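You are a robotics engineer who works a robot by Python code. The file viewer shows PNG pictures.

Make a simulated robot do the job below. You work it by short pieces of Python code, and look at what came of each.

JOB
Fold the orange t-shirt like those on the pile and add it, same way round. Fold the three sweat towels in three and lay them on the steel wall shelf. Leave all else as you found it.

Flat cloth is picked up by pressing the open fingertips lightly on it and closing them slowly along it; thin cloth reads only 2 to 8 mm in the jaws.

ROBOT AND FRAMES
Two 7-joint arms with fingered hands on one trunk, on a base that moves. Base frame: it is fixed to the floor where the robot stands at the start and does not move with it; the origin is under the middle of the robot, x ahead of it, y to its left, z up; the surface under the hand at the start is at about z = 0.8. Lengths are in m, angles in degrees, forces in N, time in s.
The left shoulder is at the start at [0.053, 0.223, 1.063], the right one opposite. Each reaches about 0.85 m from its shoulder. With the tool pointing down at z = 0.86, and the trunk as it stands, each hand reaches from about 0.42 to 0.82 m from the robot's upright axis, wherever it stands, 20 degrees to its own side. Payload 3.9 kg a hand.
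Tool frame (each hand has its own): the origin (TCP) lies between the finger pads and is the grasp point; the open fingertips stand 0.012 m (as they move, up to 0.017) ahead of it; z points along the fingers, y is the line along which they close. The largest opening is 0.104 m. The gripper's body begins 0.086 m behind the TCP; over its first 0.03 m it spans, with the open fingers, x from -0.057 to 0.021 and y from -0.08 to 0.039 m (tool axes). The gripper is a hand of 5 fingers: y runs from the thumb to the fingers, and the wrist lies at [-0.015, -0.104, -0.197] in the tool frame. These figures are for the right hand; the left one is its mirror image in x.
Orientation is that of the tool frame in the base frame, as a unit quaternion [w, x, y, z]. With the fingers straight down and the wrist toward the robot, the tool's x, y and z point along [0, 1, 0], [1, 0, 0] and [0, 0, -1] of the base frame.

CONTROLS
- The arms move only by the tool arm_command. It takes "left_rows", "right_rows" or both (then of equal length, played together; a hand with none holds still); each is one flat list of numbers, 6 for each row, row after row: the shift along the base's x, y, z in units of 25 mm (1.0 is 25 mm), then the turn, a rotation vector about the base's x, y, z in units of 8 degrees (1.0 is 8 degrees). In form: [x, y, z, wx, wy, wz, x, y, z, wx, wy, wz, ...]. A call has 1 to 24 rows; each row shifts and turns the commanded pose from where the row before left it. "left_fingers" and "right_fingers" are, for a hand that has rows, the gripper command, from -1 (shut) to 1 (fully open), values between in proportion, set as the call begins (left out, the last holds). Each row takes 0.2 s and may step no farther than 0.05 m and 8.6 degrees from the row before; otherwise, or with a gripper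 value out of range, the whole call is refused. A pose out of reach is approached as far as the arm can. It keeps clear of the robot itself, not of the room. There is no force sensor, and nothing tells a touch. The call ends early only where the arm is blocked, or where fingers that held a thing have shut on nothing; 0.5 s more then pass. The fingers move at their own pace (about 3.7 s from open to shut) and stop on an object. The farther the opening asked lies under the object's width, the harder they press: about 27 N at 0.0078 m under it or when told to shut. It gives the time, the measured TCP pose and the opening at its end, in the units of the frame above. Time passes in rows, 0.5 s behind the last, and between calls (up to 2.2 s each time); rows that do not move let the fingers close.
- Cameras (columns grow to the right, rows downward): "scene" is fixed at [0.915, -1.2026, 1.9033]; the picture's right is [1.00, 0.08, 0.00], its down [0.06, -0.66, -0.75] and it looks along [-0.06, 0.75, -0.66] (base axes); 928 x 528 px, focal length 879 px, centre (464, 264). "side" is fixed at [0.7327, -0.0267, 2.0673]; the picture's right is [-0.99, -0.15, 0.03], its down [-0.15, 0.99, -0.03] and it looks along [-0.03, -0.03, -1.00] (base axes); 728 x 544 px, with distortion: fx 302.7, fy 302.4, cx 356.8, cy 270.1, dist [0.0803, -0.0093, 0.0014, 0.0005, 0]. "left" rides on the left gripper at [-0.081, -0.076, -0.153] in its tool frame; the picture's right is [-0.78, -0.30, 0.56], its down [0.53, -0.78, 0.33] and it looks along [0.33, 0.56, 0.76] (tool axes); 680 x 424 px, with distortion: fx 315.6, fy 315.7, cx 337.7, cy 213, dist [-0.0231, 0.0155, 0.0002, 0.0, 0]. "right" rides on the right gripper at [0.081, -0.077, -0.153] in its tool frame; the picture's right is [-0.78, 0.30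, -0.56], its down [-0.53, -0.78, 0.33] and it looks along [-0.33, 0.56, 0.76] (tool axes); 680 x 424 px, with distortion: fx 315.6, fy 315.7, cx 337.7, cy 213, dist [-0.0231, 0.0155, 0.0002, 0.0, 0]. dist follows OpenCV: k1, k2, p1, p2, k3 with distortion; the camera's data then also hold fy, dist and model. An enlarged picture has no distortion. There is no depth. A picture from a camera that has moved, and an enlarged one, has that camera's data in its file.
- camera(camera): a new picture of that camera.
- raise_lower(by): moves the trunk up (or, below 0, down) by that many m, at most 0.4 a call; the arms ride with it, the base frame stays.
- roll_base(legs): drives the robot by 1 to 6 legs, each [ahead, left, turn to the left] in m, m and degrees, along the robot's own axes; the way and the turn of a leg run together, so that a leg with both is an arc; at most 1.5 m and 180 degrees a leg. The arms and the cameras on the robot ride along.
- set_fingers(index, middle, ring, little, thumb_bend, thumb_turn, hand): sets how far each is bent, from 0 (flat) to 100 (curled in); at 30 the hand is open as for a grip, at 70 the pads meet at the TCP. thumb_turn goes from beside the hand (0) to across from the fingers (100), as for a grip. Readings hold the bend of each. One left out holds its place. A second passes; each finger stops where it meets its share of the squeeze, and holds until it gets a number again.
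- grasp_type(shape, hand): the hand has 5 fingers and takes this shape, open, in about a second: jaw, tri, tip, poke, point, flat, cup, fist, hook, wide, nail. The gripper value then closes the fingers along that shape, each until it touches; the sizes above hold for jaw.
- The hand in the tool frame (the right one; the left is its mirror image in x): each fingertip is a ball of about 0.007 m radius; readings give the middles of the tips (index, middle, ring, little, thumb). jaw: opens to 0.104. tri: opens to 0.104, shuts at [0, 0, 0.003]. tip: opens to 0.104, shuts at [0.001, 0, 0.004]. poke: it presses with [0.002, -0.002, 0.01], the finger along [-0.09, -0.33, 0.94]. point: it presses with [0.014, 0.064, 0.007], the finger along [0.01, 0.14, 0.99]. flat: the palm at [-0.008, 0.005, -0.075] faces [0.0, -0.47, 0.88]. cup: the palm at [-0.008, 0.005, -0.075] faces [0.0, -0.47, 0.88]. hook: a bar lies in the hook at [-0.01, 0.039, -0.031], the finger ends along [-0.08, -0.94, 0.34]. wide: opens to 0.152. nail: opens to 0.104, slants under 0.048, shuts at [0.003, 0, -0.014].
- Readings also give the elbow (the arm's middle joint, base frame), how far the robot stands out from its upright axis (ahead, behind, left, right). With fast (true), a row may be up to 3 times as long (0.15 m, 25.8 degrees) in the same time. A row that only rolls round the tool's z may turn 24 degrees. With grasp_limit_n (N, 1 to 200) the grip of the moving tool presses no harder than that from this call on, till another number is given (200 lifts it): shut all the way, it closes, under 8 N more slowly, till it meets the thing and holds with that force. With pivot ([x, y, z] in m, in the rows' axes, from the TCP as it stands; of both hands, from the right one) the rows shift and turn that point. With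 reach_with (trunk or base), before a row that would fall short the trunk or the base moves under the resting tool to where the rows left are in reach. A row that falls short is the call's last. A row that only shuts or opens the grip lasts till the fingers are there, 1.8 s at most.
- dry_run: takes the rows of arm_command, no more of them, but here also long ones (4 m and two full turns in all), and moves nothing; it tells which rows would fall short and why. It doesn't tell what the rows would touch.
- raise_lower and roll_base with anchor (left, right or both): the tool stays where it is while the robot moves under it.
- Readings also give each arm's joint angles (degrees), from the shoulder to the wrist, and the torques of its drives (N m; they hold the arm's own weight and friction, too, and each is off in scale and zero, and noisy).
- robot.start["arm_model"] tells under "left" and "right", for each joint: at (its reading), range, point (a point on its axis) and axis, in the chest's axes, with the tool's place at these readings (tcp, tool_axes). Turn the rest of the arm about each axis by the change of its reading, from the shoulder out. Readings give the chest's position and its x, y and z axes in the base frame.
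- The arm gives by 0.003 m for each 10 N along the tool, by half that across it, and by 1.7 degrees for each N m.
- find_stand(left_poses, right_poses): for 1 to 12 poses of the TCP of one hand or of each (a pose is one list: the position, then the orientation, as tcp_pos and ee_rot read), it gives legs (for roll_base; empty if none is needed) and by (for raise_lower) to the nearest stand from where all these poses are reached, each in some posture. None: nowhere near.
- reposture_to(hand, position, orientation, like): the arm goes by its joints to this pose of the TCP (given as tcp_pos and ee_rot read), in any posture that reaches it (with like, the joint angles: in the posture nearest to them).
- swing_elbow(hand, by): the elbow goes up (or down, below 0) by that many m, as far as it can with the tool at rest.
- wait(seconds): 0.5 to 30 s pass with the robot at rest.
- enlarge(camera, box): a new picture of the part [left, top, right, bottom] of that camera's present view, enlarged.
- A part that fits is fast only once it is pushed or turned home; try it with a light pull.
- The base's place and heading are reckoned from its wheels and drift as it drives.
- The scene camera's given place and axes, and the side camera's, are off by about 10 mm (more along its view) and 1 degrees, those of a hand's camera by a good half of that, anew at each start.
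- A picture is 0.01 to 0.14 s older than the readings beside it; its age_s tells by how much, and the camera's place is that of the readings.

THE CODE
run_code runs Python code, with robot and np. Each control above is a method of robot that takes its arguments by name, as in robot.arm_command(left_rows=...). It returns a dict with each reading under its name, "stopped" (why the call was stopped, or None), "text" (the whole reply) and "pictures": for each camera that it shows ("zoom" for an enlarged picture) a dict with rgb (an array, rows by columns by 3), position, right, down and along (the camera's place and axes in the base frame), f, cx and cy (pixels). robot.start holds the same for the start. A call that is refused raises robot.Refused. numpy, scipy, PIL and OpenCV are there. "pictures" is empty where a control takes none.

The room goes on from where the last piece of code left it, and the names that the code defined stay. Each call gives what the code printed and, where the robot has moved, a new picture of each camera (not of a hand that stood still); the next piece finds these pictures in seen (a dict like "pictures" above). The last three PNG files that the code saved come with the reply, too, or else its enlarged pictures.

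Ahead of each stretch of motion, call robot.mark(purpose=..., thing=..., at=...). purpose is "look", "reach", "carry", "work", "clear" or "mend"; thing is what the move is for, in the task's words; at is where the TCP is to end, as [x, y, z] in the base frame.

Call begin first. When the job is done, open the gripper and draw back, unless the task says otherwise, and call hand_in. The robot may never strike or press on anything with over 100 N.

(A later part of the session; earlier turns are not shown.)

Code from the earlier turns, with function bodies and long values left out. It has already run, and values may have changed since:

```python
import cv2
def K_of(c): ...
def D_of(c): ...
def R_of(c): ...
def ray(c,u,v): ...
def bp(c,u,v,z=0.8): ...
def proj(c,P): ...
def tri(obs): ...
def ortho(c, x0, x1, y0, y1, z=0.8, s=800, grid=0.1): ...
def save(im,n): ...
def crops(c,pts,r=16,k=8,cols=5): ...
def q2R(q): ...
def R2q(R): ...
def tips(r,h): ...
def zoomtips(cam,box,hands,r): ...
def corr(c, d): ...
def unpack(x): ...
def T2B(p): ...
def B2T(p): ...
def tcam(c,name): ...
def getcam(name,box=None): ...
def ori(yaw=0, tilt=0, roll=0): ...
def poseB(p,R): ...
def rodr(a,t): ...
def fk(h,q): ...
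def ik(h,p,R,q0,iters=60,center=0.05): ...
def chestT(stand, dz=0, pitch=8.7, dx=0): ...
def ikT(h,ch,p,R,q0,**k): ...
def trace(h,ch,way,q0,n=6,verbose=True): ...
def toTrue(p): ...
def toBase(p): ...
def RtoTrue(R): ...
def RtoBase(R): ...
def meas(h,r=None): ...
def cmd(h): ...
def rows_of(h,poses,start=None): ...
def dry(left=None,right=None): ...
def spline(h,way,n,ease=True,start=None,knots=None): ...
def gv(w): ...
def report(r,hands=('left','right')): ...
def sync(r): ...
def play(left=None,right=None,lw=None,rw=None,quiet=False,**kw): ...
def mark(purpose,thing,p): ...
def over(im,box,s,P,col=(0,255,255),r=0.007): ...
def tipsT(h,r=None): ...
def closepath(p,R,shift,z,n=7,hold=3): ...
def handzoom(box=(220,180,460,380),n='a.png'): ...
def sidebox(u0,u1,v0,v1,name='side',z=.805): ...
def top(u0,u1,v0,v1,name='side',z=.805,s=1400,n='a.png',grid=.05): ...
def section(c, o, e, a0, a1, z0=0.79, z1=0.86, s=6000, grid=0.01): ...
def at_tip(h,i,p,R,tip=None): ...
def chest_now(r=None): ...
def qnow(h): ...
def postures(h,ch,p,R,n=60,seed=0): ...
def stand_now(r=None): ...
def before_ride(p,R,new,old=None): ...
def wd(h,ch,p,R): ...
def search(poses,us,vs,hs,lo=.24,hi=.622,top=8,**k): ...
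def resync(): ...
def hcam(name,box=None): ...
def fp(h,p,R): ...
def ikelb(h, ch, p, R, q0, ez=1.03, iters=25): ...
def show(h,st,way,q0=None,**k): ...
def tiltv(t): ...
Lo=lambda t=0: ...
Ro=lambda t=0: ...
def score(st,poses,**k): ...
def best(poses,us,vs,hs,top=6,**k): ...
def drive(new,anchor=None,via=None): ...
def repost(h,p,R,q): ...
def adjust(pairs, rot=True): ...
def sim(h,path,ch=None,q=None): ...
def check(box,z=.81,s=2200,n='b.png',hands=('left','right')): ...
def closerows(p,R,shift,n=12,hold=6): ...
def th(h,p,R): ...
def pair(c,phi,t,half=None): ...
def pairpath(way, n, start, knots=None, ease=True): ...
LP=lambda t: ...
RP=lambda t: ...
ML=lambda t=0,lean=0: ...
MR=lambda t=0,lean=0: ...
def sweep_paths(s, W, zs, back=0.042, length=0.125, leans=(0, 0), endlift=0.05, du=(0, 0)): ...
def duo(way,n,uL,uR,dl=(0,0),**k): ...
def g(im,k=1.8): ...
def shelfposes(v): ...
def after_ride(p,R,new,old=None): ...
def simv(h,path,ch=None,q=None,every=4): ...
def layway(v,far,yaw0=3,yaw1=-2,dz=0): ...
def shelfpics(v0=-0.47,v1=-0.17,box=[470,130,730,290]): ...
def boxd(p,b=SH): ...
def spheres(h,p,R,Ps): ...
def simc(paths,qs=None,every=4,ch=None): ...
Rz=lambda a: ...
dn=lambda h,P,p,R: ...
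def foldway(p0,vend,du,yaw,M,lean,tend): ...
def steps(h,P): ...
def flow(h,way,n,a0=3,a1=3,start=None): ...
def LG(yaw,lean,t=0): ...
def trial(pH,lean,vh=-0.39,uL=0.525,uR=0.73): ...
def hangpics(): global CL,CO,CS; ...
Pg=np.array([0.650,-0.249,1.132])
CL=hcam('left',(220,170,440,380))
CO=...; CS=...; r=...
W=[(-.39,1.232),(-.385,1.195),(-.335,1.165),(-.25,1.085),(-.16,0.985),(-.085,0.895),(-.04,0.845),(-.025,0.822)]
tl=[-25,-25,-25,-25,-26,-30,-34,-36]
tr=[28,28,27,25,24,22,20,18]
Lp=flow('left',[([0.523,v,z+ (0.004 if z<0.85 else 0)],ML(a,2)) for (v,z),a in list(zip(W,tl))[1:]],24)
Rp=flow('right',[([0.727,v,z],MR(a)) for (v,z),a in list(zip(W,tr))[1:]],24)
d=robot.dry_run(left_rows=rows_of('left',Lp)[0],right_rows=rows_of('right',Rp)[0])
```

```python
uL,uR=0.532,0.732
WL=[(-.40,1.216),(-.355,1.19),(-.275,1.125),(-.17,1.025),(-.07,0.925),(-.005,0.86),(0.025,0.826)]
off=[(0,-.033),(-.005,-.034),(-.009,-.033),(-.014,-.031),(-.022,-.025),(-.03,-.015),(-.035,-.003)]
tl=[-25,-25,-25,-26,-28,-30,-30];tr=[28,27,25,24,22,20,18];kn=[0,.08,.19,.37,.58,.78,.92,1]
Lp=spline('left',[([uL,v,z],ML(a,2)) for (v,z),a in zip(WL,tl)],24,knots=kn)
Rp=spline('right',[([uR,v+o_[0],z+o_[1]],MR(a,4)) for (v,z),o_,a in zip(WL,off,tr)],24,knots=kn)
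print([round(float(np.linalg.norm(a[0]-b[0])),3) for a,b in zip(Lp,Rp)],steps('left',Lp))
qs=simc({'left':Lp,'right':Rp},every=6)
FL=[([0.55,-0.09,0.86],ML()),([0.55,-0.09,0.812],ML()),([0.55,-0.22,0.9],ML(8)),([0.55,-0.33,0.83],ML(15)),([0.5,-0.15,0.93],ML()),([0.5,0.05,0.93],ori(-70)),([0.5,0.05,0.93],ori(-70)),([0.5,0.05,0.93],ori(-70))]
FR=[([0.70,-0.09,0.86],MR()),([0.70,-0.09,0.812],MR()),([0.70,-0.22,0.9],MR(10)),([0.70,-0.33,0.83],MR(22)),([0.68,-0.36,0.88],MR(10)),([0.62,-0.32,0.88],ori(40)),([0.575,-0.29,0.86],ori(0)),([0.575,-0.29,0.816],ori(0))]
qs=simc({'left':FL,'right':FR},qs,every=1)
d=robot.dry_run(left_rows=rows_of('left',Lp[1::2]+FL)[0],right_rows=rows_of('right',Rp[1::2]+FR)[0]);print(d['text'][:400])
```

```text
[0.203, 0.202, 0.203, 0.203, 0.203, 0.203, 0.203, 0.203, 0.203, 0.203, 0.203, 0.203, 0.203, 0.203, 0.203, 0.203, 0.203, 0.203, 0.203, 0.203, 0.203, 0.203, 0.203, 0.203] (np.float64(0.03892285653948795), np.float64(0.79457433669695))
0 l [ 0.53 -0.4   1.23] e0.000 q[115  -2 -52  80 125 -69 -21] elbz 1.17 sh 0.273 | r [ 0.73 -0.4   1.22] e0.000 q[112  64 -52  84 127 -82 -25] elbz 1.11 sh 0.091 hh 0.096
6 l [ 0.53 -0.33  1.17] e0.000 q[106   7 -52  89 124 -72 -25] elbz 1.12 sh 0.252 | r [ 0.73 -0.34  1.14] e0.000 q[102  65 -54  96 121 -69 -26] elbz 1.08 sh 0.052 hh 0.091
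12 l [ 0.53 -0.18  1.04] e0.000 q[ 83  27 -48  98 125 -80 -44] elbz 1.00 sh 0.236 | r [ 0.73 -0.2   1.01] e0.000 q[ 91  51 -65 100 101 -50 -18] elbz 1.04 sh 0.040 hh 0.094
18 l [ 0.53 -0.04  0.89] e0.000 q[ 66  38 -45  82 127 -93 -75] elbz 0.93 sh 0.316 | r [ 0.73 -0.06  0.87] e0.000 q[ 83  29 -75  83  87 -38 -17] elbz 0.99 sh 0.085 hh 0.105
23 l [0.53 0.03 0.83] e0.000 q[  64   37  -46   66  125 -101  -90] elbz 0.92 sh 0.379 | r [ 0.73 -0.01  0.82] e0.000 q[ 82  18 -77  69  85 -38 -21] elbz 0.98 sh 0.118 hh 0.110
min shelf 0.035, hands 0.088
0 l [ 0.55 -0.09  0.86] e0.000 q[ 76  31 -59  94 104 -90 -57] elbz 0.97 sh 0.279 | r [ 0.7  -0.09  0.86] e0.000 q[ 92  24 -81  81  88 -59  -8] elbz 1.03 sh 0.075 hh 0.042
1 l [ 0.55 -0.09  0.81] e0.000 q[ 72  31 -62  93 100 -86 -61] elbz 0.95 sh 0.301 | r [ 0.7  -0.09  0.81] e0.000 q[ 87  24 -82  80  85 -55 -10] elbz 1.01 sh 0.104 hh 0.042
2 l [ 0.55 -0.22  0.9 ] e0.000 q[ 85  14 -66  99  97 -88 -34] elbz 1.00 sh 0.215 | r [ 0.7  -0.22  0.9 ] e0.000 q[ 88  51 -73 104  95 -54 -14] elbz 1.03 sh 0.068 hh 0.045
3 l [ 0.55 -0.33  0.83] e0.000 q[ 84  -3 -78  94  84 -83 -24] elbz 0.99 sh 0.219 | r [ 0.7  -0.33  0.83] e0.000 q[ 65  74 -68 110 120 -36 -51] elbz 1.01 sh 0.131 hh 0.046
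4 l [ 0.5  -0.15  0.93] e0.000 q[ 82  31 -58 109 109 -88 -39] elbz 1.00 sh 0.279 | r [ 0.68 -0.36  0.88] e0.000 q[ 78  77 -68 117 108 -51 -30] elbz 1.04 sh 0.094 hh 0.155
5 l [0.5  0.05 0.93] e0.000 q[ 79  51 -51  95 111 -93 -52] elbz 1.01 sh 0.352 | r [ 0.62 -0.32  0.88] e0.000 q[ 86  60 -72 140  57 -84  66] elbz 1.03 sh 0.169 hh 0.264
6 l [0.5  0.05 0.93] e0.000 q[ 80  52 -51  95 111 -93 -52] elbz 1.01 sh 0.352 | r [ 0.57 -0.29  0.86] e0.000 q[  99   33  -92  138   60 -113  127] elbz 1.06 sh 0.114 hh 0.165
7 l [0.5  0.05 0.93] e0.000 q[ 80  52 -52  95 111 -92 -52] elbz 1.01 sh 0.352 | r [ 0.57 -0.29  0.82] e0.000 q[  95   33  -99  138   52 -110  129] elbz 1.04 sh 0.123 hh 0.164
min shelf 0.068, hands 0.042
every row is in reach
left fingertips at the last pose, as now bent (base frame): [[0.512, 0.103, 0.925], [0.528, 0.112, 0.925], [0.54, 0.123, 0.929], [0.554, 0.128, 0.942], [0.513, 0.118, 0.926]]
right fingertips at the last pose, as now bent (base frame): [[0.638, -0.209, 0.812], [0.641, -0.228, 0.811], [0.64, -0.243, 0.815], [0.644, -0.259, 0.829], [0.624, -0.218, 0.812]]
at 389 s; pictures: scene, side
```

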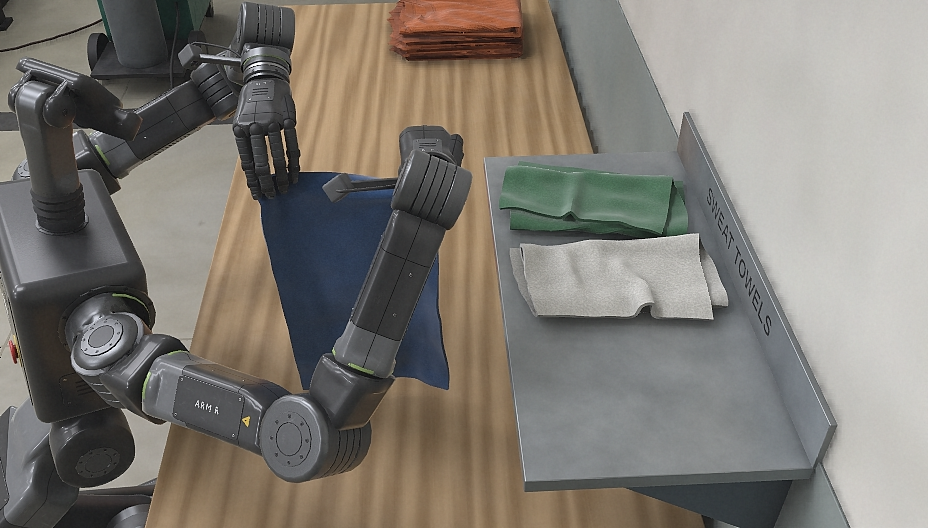

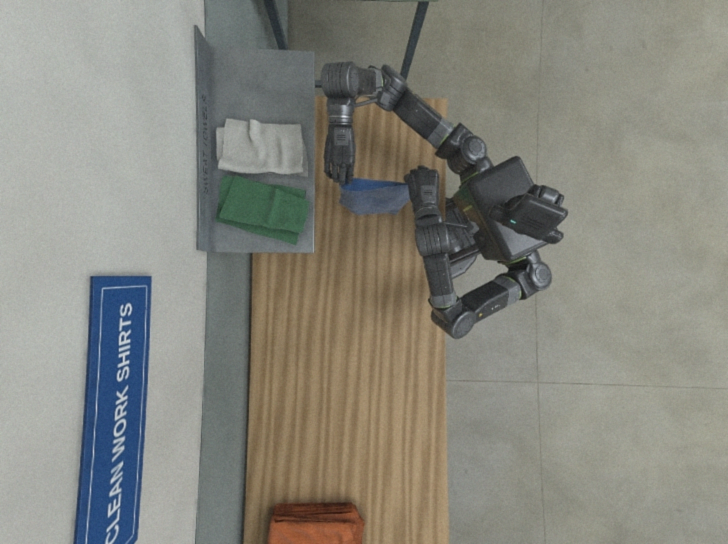

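```python
mark('work','blue sweat towel',Rp[-1][0])
r=play(Lp,Rp)
print(r['left_fingertips'],r['right_fingertips'])
top(0.44,0.84,-0.46,0.12,'side',z=0.803,s=2000,n='b.png')
handzoom((180,120,480,400))
```

```text
{"left joints allow a turn about the tool's z of": [80.0, -280.0], "right joints allow a turn about the tool's z of": [0.0, -50.0]}
t 394.8 stopped None base [0.2558, -0.3319, 35.1] chest [0.2689, -0.3191, 1.0706]
l tcp [0.5312 0.0246 0.8266] dev mm [-0.8 -0.4  0.6] ang [-0.   0.1 -0.1] w 0.0 tipz [0.8243 0.8245 0.8269 0.8394 0.8191] elb [0.24 0.15 0.94] 
   q [66.7, 39.5, -53.3, 67.6, 129.3, -97.3, -90.9] tq [14.61, 2.89, 8.22, 4.26, 0.98, -0.05, 0.02]
r tcp [ 0.73   -0.0109  0.8226] dev mm [-2.  -0.9 -0.4] ang [ 0.1  0.2 -0.2] w 0.0 tipz [0.8195 0.8196 0.8232 0.8386 0.8148] elb [ 0.64 -0.46  0.99] 
   q [83.9, 19.5, -80.9, 70.6, 88.2, -34.9, -19.8] tq [18.7, 0.45, 8.05, 0.44, 0.16, 0.86, -0.31]
[[-0.0071, 0.0046, 0.0051], [0.0116, 0.004, 0.0051], [0.0269, 0.0002, 0.0007], [0.0422, 0.0026, -0.0119], [0.0006, -0.0082, 0.0039]] [[0.0061, 0.0027, 0.0038], [-0.0121, 0.0021, 0.0046], [-0.0268, -0.0009, 0.0008], [-0.0429, 0.0019, -0.0134], [-0.0004, -0.0131, 0.004]]
at 395 s; pictures: scene, right, left, side, b.png, a.png
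```

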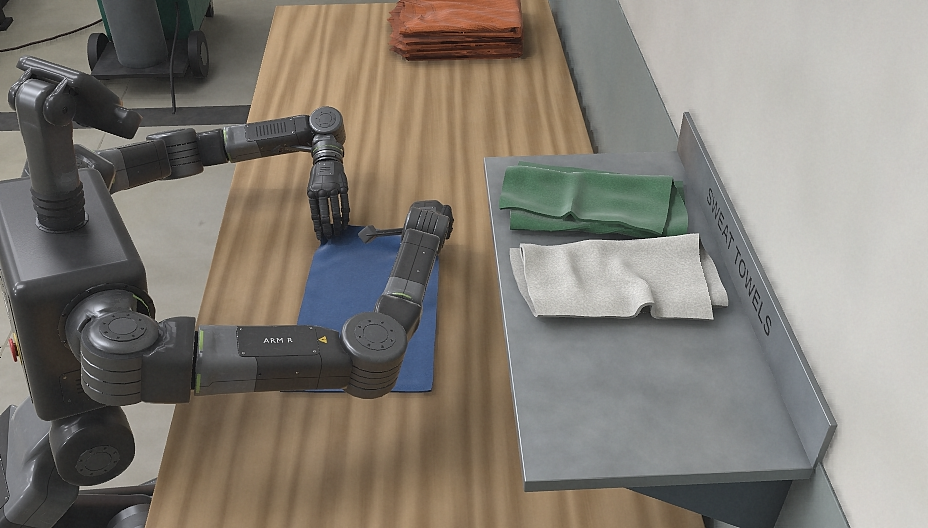

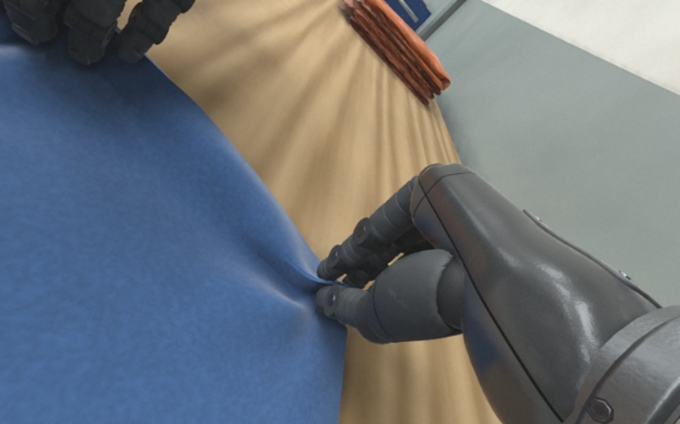

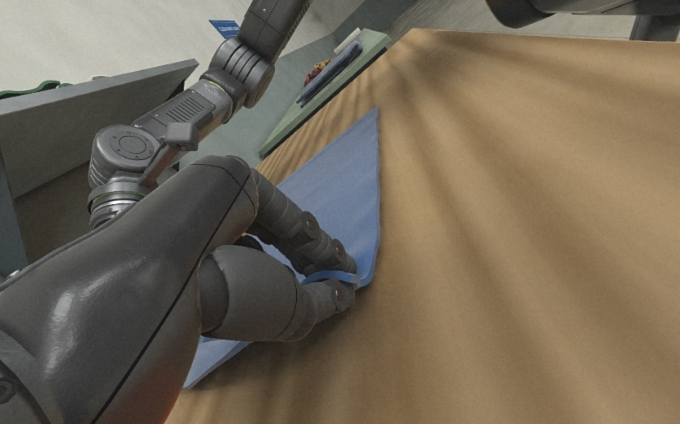

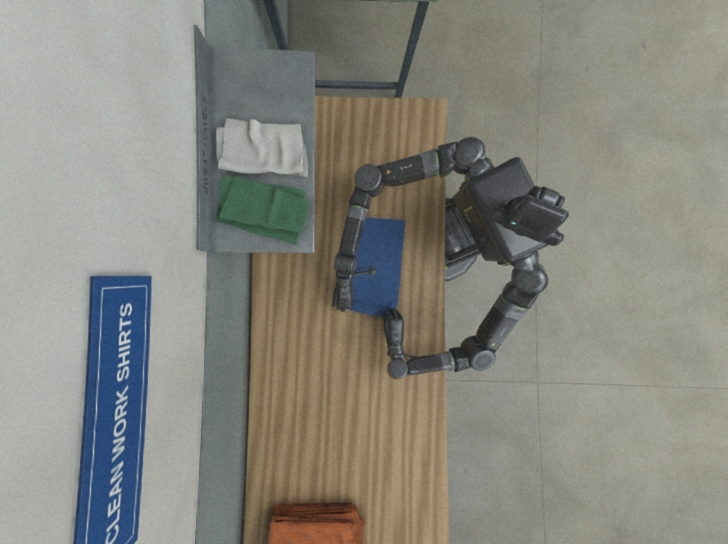

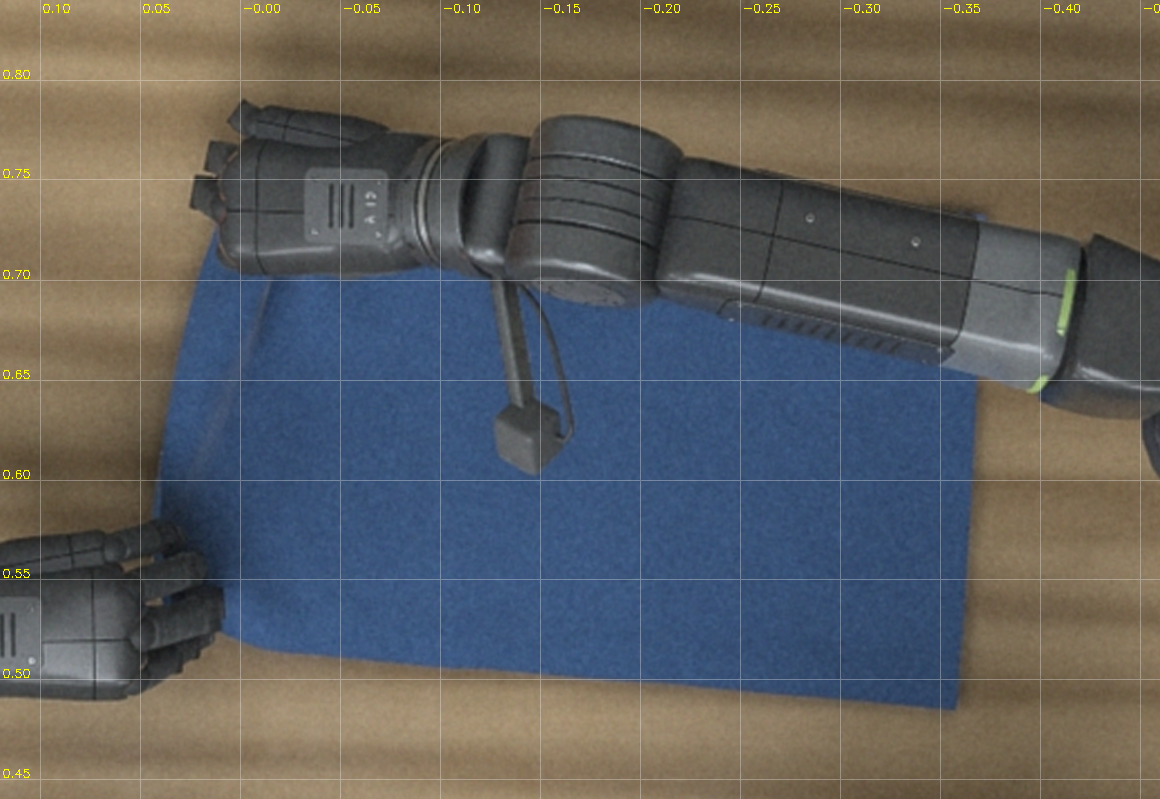

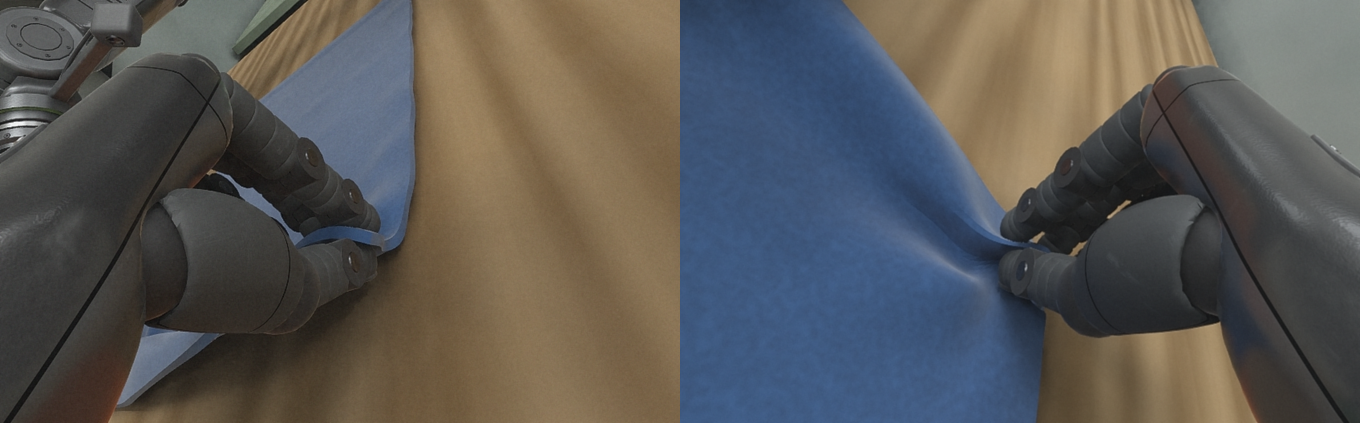

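```python
LP=[([0.53,0.07,0.87],ML(-20)),([0.5,0.15,0.93],ori(-70))]+[([0.46,0.25,0.93],ori(-60))]*6
for nm,path in[('left end',[([0.72,0.02,0.85],MR(0,8)),([0.71,0.03,0.83],MR(-14,14)),([0.69,0.04,0.88],MR(-8,14)),([0.62,0.0,0.88],ori(45)),([0.57,-0.02,0.86],ori(4)),([0.57,-0.02,0.815],ori(4)),([0.592,-0.02,0.815],ori(4)),([0.68,-0.05,1.0],ori(4,20))]),
               ('right end',[([0.70,-0.1,0.85],MR()),([0.68,-0.33,0.83],MR(22)),([0.66,-0.36,0.88],MR(10)),([0.60,-0.32,0.88],ori(45)),([0.545,-0.295,0.86],ori(0)),([0.545,-0.295,0.815],ori(0)),([0.567,-0.295,0.815],ori(0)),([0.68,-0.32,1.0],ori(0,20))])]:
    print(nm);simc({'right':path},every=1)
    d=robot.dry_run(left_rows=rows_of('left',LP)[0],right_rows=rows_of('right',path)[0]);print(d['text'][:400].split('fingertips')[0])
```

```text
left end
0 r [0.72 0.02 0.85] e0.000 q[ 95   4 -87  55  87 -53 -15] elbz 1.05 sh 0.116 hh 9.000
1 r [0.71 0.03 0.83] e0.000 q[ 97 -10 -92  39  85 -62 -19] elbz 1.06 sh 0.164 hh 9.000
2 r [0.69 0.04 0.88] e0.000 q[101  -5 -90  51  84 -61 -10] elbz 1.08 sh 0.156 hh 9.000
3 r [0.62 0.   0.88] e0.000 q[105   4 -96  84  62 -70  70] elbz 1.10 sh 0.143 hh 9.000
4 r [ 0.57 -0.02  0.86] e0.000 q[104  -8 -97  83  62 -98 113] elbz 1.09 sh 0.182 hh 9.000
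5 r [ 0.57 -0.02  0.82] e0.000 q[ 100   -9 -101   82   59  -95  115] elbz 1.07 sh 0.186 hh 9.000
6 r [ 0.59 -0.02  0.82] e0.000 q[ 100   -7 -101   80   59  -93  112] elbz 1.07 sh 0.181 hh 9.000
7 r [ 0.68 -0.05  1.  ] e0.000 q[119   0 -99  85  56 -99 104] elbz 1.18 sh 0.151 hh 9.000
min shelf 0.116, hands 9.000
every row is in reach
left 
right end
0 r [ 0.7  -0.1   0.85] e0.000 q[ 93  27 -85  83  90 -55  -8] elbz 1.04 sh 0.081 hh 9.000
1 r [ 0.68 -0.33  0.83] e0.000 q[ 71  76 -76 115 121 -32 -51] elbz 1.02 sh 0.144 hh 9.000
2 r [ 0.66 -0.36  0.88] e0.000 q[ 84  79 -75 121 108 -48 -29] elbz 1.05 sh 0.112 hh 9.000
3 r [ 0.6  -0.32  0.88] e0.005 q[ 92  62 -79 142  59 -79  64] elbz 1.05 sh 0.166 hh 9.000
4 r [ 0.55 -0.3   0.86] e0.002 q[ 106   29  -99  142   66 -110  138] elbz 1.10 sh 0.109 hh 9.000
5 r [ 0.55 -0.3   0.82] e0.000 q[ 101   28 -106  142   57 -108  140] elbz 1.07 sh 0.113 hh 9.000
6 r [ 0.57 -0.3   0.82] e0.000 q[ 103   31 -107  140   55 -105  135] elbz 1.08 sh 0.111 hh 9.000
7 r [ 0.68 -0.32  1.  ] e0.000 q[ 126   44  -99  136   59 -107  110] elbz 1.18 sh 0.104 hh 9.000
min shelf 0.081, hands 9.000
right hand would fall short: row 5, 6, 7 (row 5: joint 4 at its end (1 is at the shoulder); short by 0.062 m and 44.0 degrees; another posture of the arm reaches the last pose; with reach_with the robot looks for a place from which the rows are in reach)
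left
at 395 s; pictures: scene, side
```

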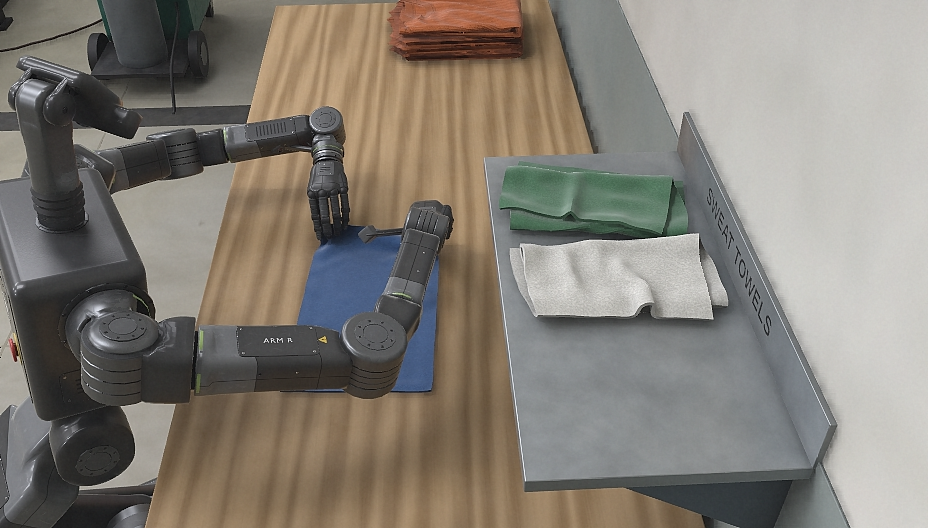

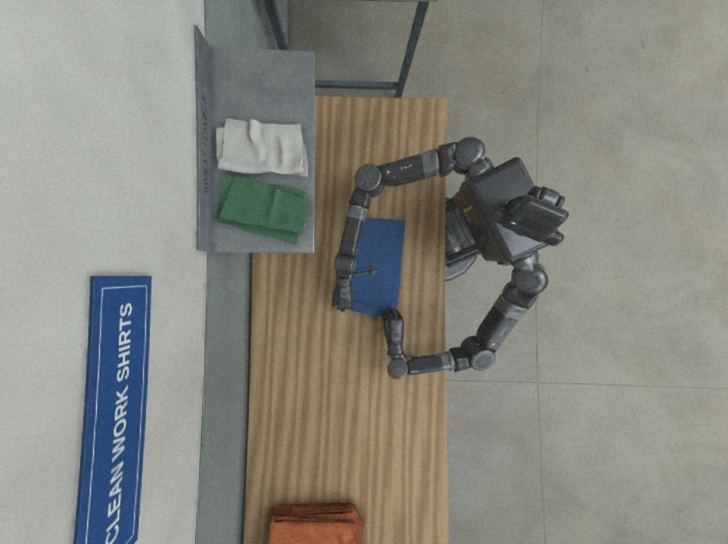

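```python
pl,Rl=cmd('left');pr,Rr=cmd('right')
pL=np.array([0.532,-0.222,0.8115]);pR=np.array([0.681,-0.231,0.8115]);RL=Rz(-2)*ML(0,2);RR=Rz(-3)*MR(0,2)
Lr=spline('left',[(pl+[0,0.006,0.002],Rl),(pl+[-0.003,0.04,0.012],Rl),(pl+[-0.003,0.04,0.05],ML(-24,2)),([0.531,-0.08,0.885],ML(-10,2)),(pL+[0,0,0.026],RL)],24,knots=[0,.12,.27,.42,.68,1],ease=False)
Rr_=spline('right',[([0.732,0.003,0.8165],MR(8,3)),([0.732,0.012,0.8155],MR(5,2)),([0.73,0.012,0.865],MR(6,2)),([0.70,-0.10,0.885],MR(4,2)),(pR+[0,0,0.026],RR)],24,knots=[0,.14,.26,.42,.68,1],ease=False)
print(steps('left',Lr),steps('right',Rr_))
qs=simc({'left':Lr,'right':Rr_},every=6)
d=robot.dry_run(left_rows=rows_of('left',Lr)[0],right_rows=rows_of('right',Rr_)[0]);print(d['text'][:100])
if 'every row' in d['text']:
    mark('reach','blue sweat towel',Rr_[-1][0])
    r=play(Lr,Rr_,lw=0.05,rw=0.05)
    top(0.44,0.84,-0.46,0.12,'side',z=0.803,s=2000,n='b.png')
    top(0.44,0.84,-0.46,0.12,'scene',z=0.803,s=2000,n='c.png')
```

```text
(np.float64(0.03048518383356355), np.float64(2.4616331989542726)) (np.float64(0.024510188290032802), np.float64(3.8039567418475757))
0 l [0.53 0.03 0.83] e0.000 q[ 67  39 -53  66 129 -98 -92] elbz 0.94 sh 0.380 | r [ 0.73 -0.01  0.82] e0.000 q[ 86  16 -82  66  89 -39 -21] elbz 1.00 sh 0.114 hh 0.106
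6 l [0.53 0.06 0.84] e0.000 q[  70   39  -53   59  129 -104  -94] elbz 0.95 sh 0.395 | r [0.73 0.01 0.82] e0.000 q[ 89   6 -81  52  91 -50 -24] elbz 1.01 sh 0.113 hh 0.111
12 l [0.53 0.01 0.88] e0.000 q[ 74  42 -55  80 123 -95 -78] elbz 0.97 sh 0.341 | r [ 0.72 -0.03  0.88] e0.000 q[ 93  16 -80  68  89 -54 -14] elbz 1.04 sh 0.071 hh 0.091
18 l [ 0.53 -0.13  0.88] e0.000 q[ 78  33 -63 102 109 -80 -53] elbz 0.98 sh 0.279 | r [ 0.69 -0.15  0.88] e0.000 q[ 93  37 -81  96  87 -56  -4] elbz 1.04 sh 0.085 hh 0.053
23 l [ 0.53 -0.22  0.84] e0.000 q[ 79  22 -72 105  97 -75 -42] elbz 0.97 sh 0.253 | r [ 0.68 -0.23  0.84] e0.000 q[ 88  50 -82 109  83 -55  -2] elbz 1.03 sh 0.114 hh 0.041
min shelf 0.068, hands 0.041
every row is in reach
left fingertips at the last pose, as now bent (base frame): [[0.579, -0.161, 0
{"left joints allow a turn about the tool's z of": [150.0, -180.0], "right joints allow a turn about the tool's z of": [100.0, -170.0]}
t 400.8 stopped None base [0.2558, -0.3319, 35.1] chest [0.2694, -0.3209, 1.0704]
l tcp [ 0.531  -0.2223  0.8378] dev mm [-1.  -0.3  0.3] ang [-0.2  0.1 -0.1] w 0.0489 tipz [0.8343 0.8335 0.8385 0.8517 0.8339] elb [0.34 0.1  0.97] 
   q [78.8, 21.6, -71.9, 105.0, 97.3, -74.8, -41.6] tq [12.72, 0.05, 10.19, 2.98, 0.53, 0.52, 0.02]
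r tcp [ 0.6793 -0.232   0.838 ] dev mm [-1.7 -1.   0.5] ang [0.2 0.3 0.1] w 0.0497 tipz [0.8345 0.8343 0.8388 0.8508 0.8343] elb [ 0.64 -0.64  1.04] 
   q [92.6, 50.9, -87.6, 109.3, 85.1, -51.9, -1.9] tq [15.47, 0.76, 8.53, -0.74, -0.03, 0.85, -0.26]
at 401 s; pictures: scene, right, left, side, b.png, c.png
```

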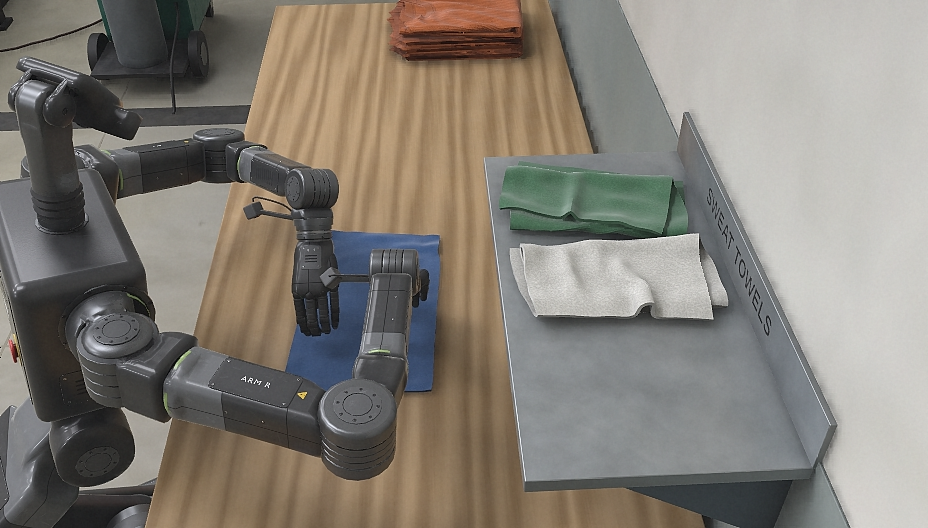

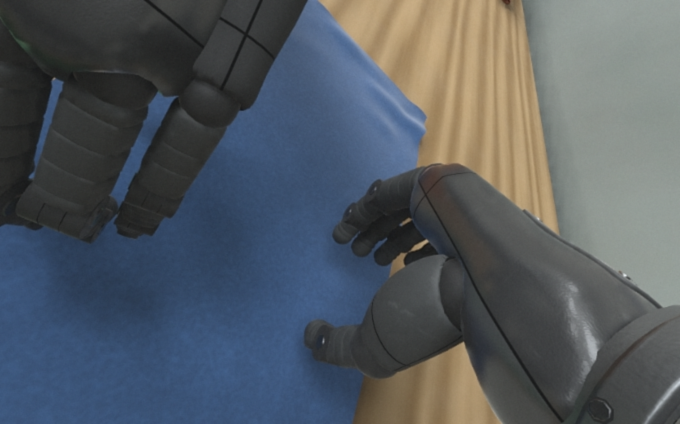

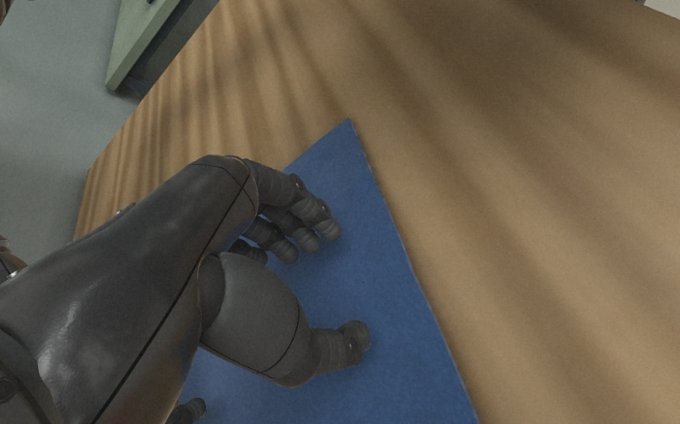

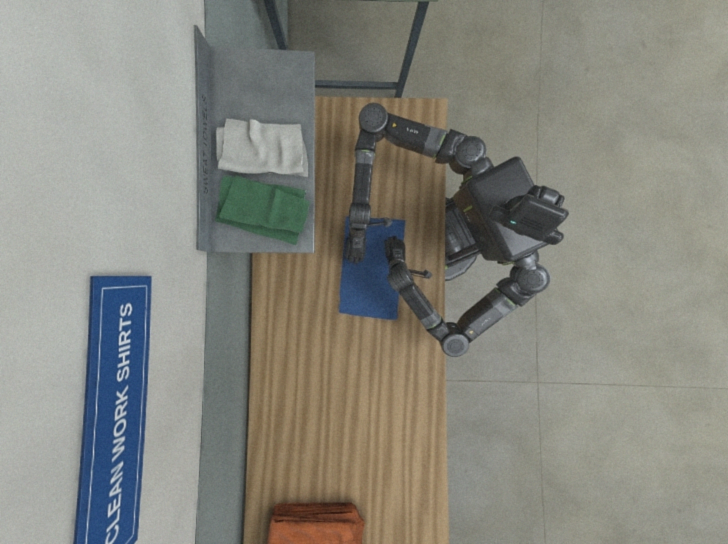

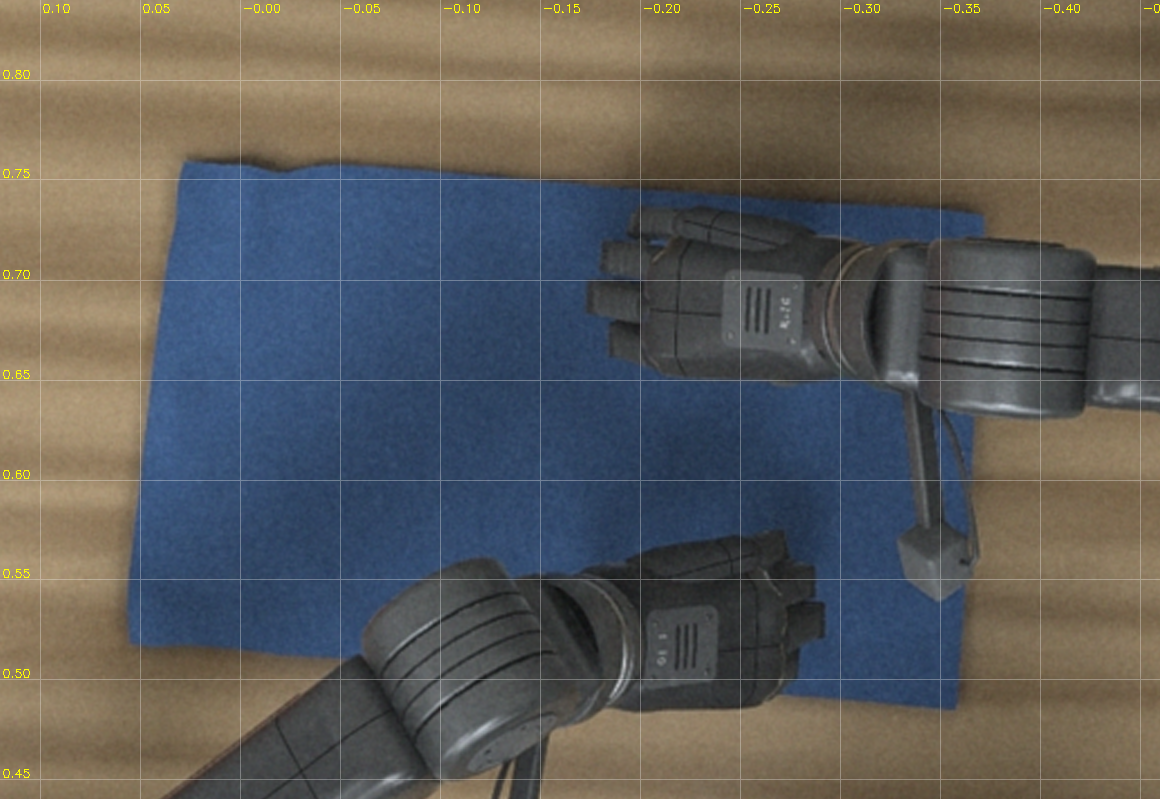

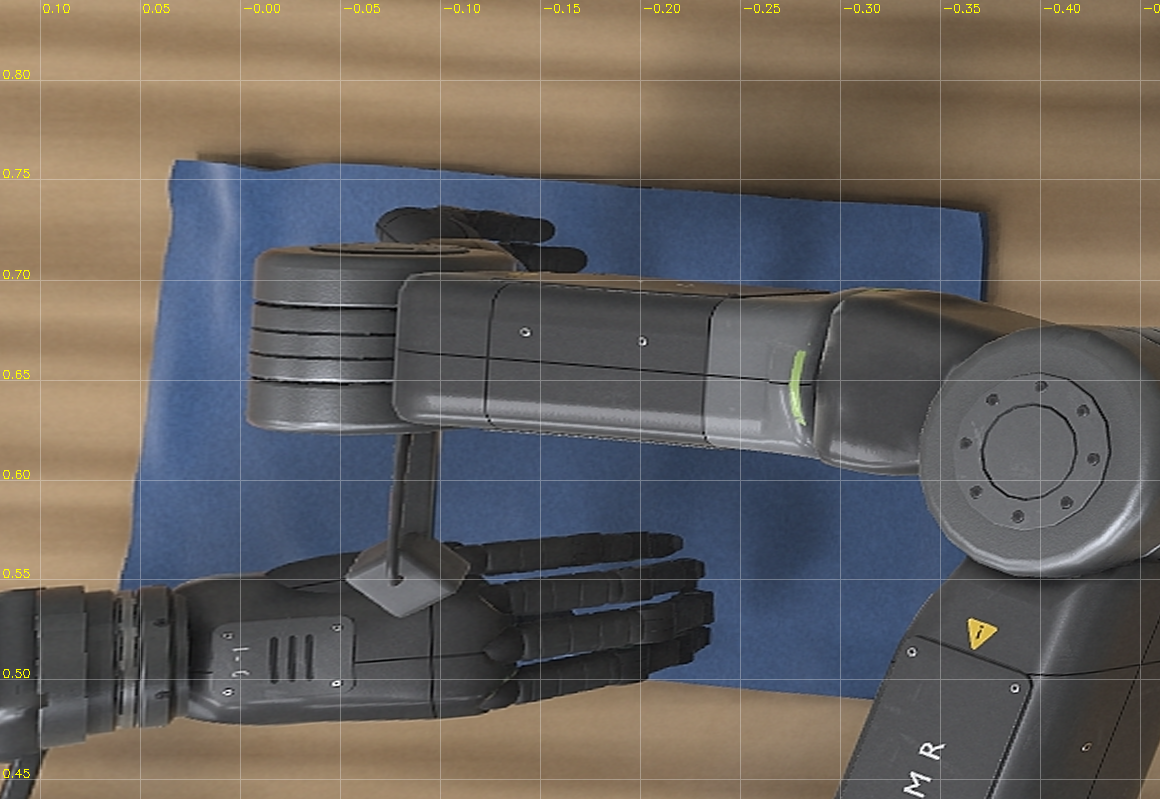

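```python
pL=np.array([0.533,-0.223,0.8115]);pR=np.array([0.682,-0.232,0.8115])
Ld,Rd=spline('left',[(pL,RL)],4),spline('right',[(pR,RR)],4)
mark('reach','blue sweat towel',pR)
r=play(Ld,Rd)
dz=[meas(h)[0][2]-0.8115 for h in('left','right')];print(dz)
if min(dz)>0.001:
    zs=[0.8115+max(0,x-0.0035) for x in dz];pL[2],pR[2]=zs;sh=[0.0015,0.021,0]
    mark('work','blue sweat towel',pR+sh)
    r=play(closerows(pL,RL,sh,n=10,hold=5),closerows(pR,RR,sh,n=10,hold=5),lw=0,rw=0,grasp_limit_n=7)
    print(r['left_fingertips'],r['right_fingertips'])
handzoom()
top(0.44,0.84,-0.46,0.12,'side',z=0.803,s=2000,n='b.png')
```

```text
{"left joints allow a turn about the tool's z of": [150.0, -180.0], "right joints allow a turn about the tool's z of": [100.0, -170.0]}
t 402.1 stopped None base [0.2558, -0.3319, 35.1] chest [0.2684, -0.3214, 1.0706]
l tcp [ 0.5319 -0.2244  0.8144] dev mm [-1.1 -1.4  2.9] ang [-0.5 -0.1 -0.1] w 0.0491 tipz [0.8106 0.8103 0.8153 0.8286 0.8104] elb [0.34 0.1  0.95] 
   q [76.3, 21.5, -73.2, 104.1, 95.2, -73.2, -43.6] tq [10.92, 0.22, 7.02, 2.26, 0.06, 0.23, -0.03]
r tcp [ 0.6802 -0.2323  0.8141] dev mm [-1.8 -0.3  2.6] ang [0.3 0.1 0.1] w 0.0499 tipz [0.8107 0.8105 0.8151 0.827  0.8103] elb [ 0.64 -0.64  1.03] 
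   q [89.7, 50.7, -88.4, 108.4, 82.6, -49.4, -2.5] tq [13.67, 1.63, 6.73, -0.57, -0.03, 0.26, -0.37]
[np.float64(0.0028999999999999027), np.float64(0.0025999999999999357)]
{"left joints allow a turn about the tool's z of": [150.0, -180.0], "right joints allow a turn about the tool's z of": [100.0, -170.0]}
t 405.3 stopped None base [0.2558, -0.3319, 35.1] chest [0.2683, -0.3218, 1.0705]
l tcp [ 0.5343 -0.2037  0.8157] dev mm [-0.2 -1.7  4.2] ang [-0.3 -0.2 -0. ] w 0.0 tipz [0.8101 0.8109 0.8161 0.8292 0.8111] elb [0.33 0.11 0.95] 
   q [76.2, 23.8, -72.0, 103.4, 96.8, -74.4, -46.5] tq [10.8, 1.15, 5.5, 2.31, -0.13, -0.17, 0.05]
r tcp [ 0.6809 -0.2123  0.8148] dev mm [-2.6 -1.3  3.3] ang [0.3 0.3 0.1] w 0.0 tipz [0.8097 0.8117 0.8168 0.8278 0.8122] elb [ 0.64 -0.62  1.03] 
   q [89.8, 47.1, -88.2, 105.8, 82.0, -50.0, -1.2] tq [13.47, 1.82, 6.28, -0.94, -0.38, 0.53, -0.32]
[[-0.0056, 0.0058, 0.0054], [0.0106, 0.0053, 0.0052], [0.0286, 0.0001, 0.0007], [0.0431, 0.0008, -0.0119], [-0.0007, -0.0133, 0.0045]] [[0.0059, 0.0053, 0.0049], [-0.0112, 0.0036, 0.0035], [-0.0283, 0.0006, -0.0011], [-0.0428, 0.0017, -0.0117], [-0.0003, -0.0121, 0.0026]]
at 405 s; pictures: scene, right, left, side, a.png, b.png
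```

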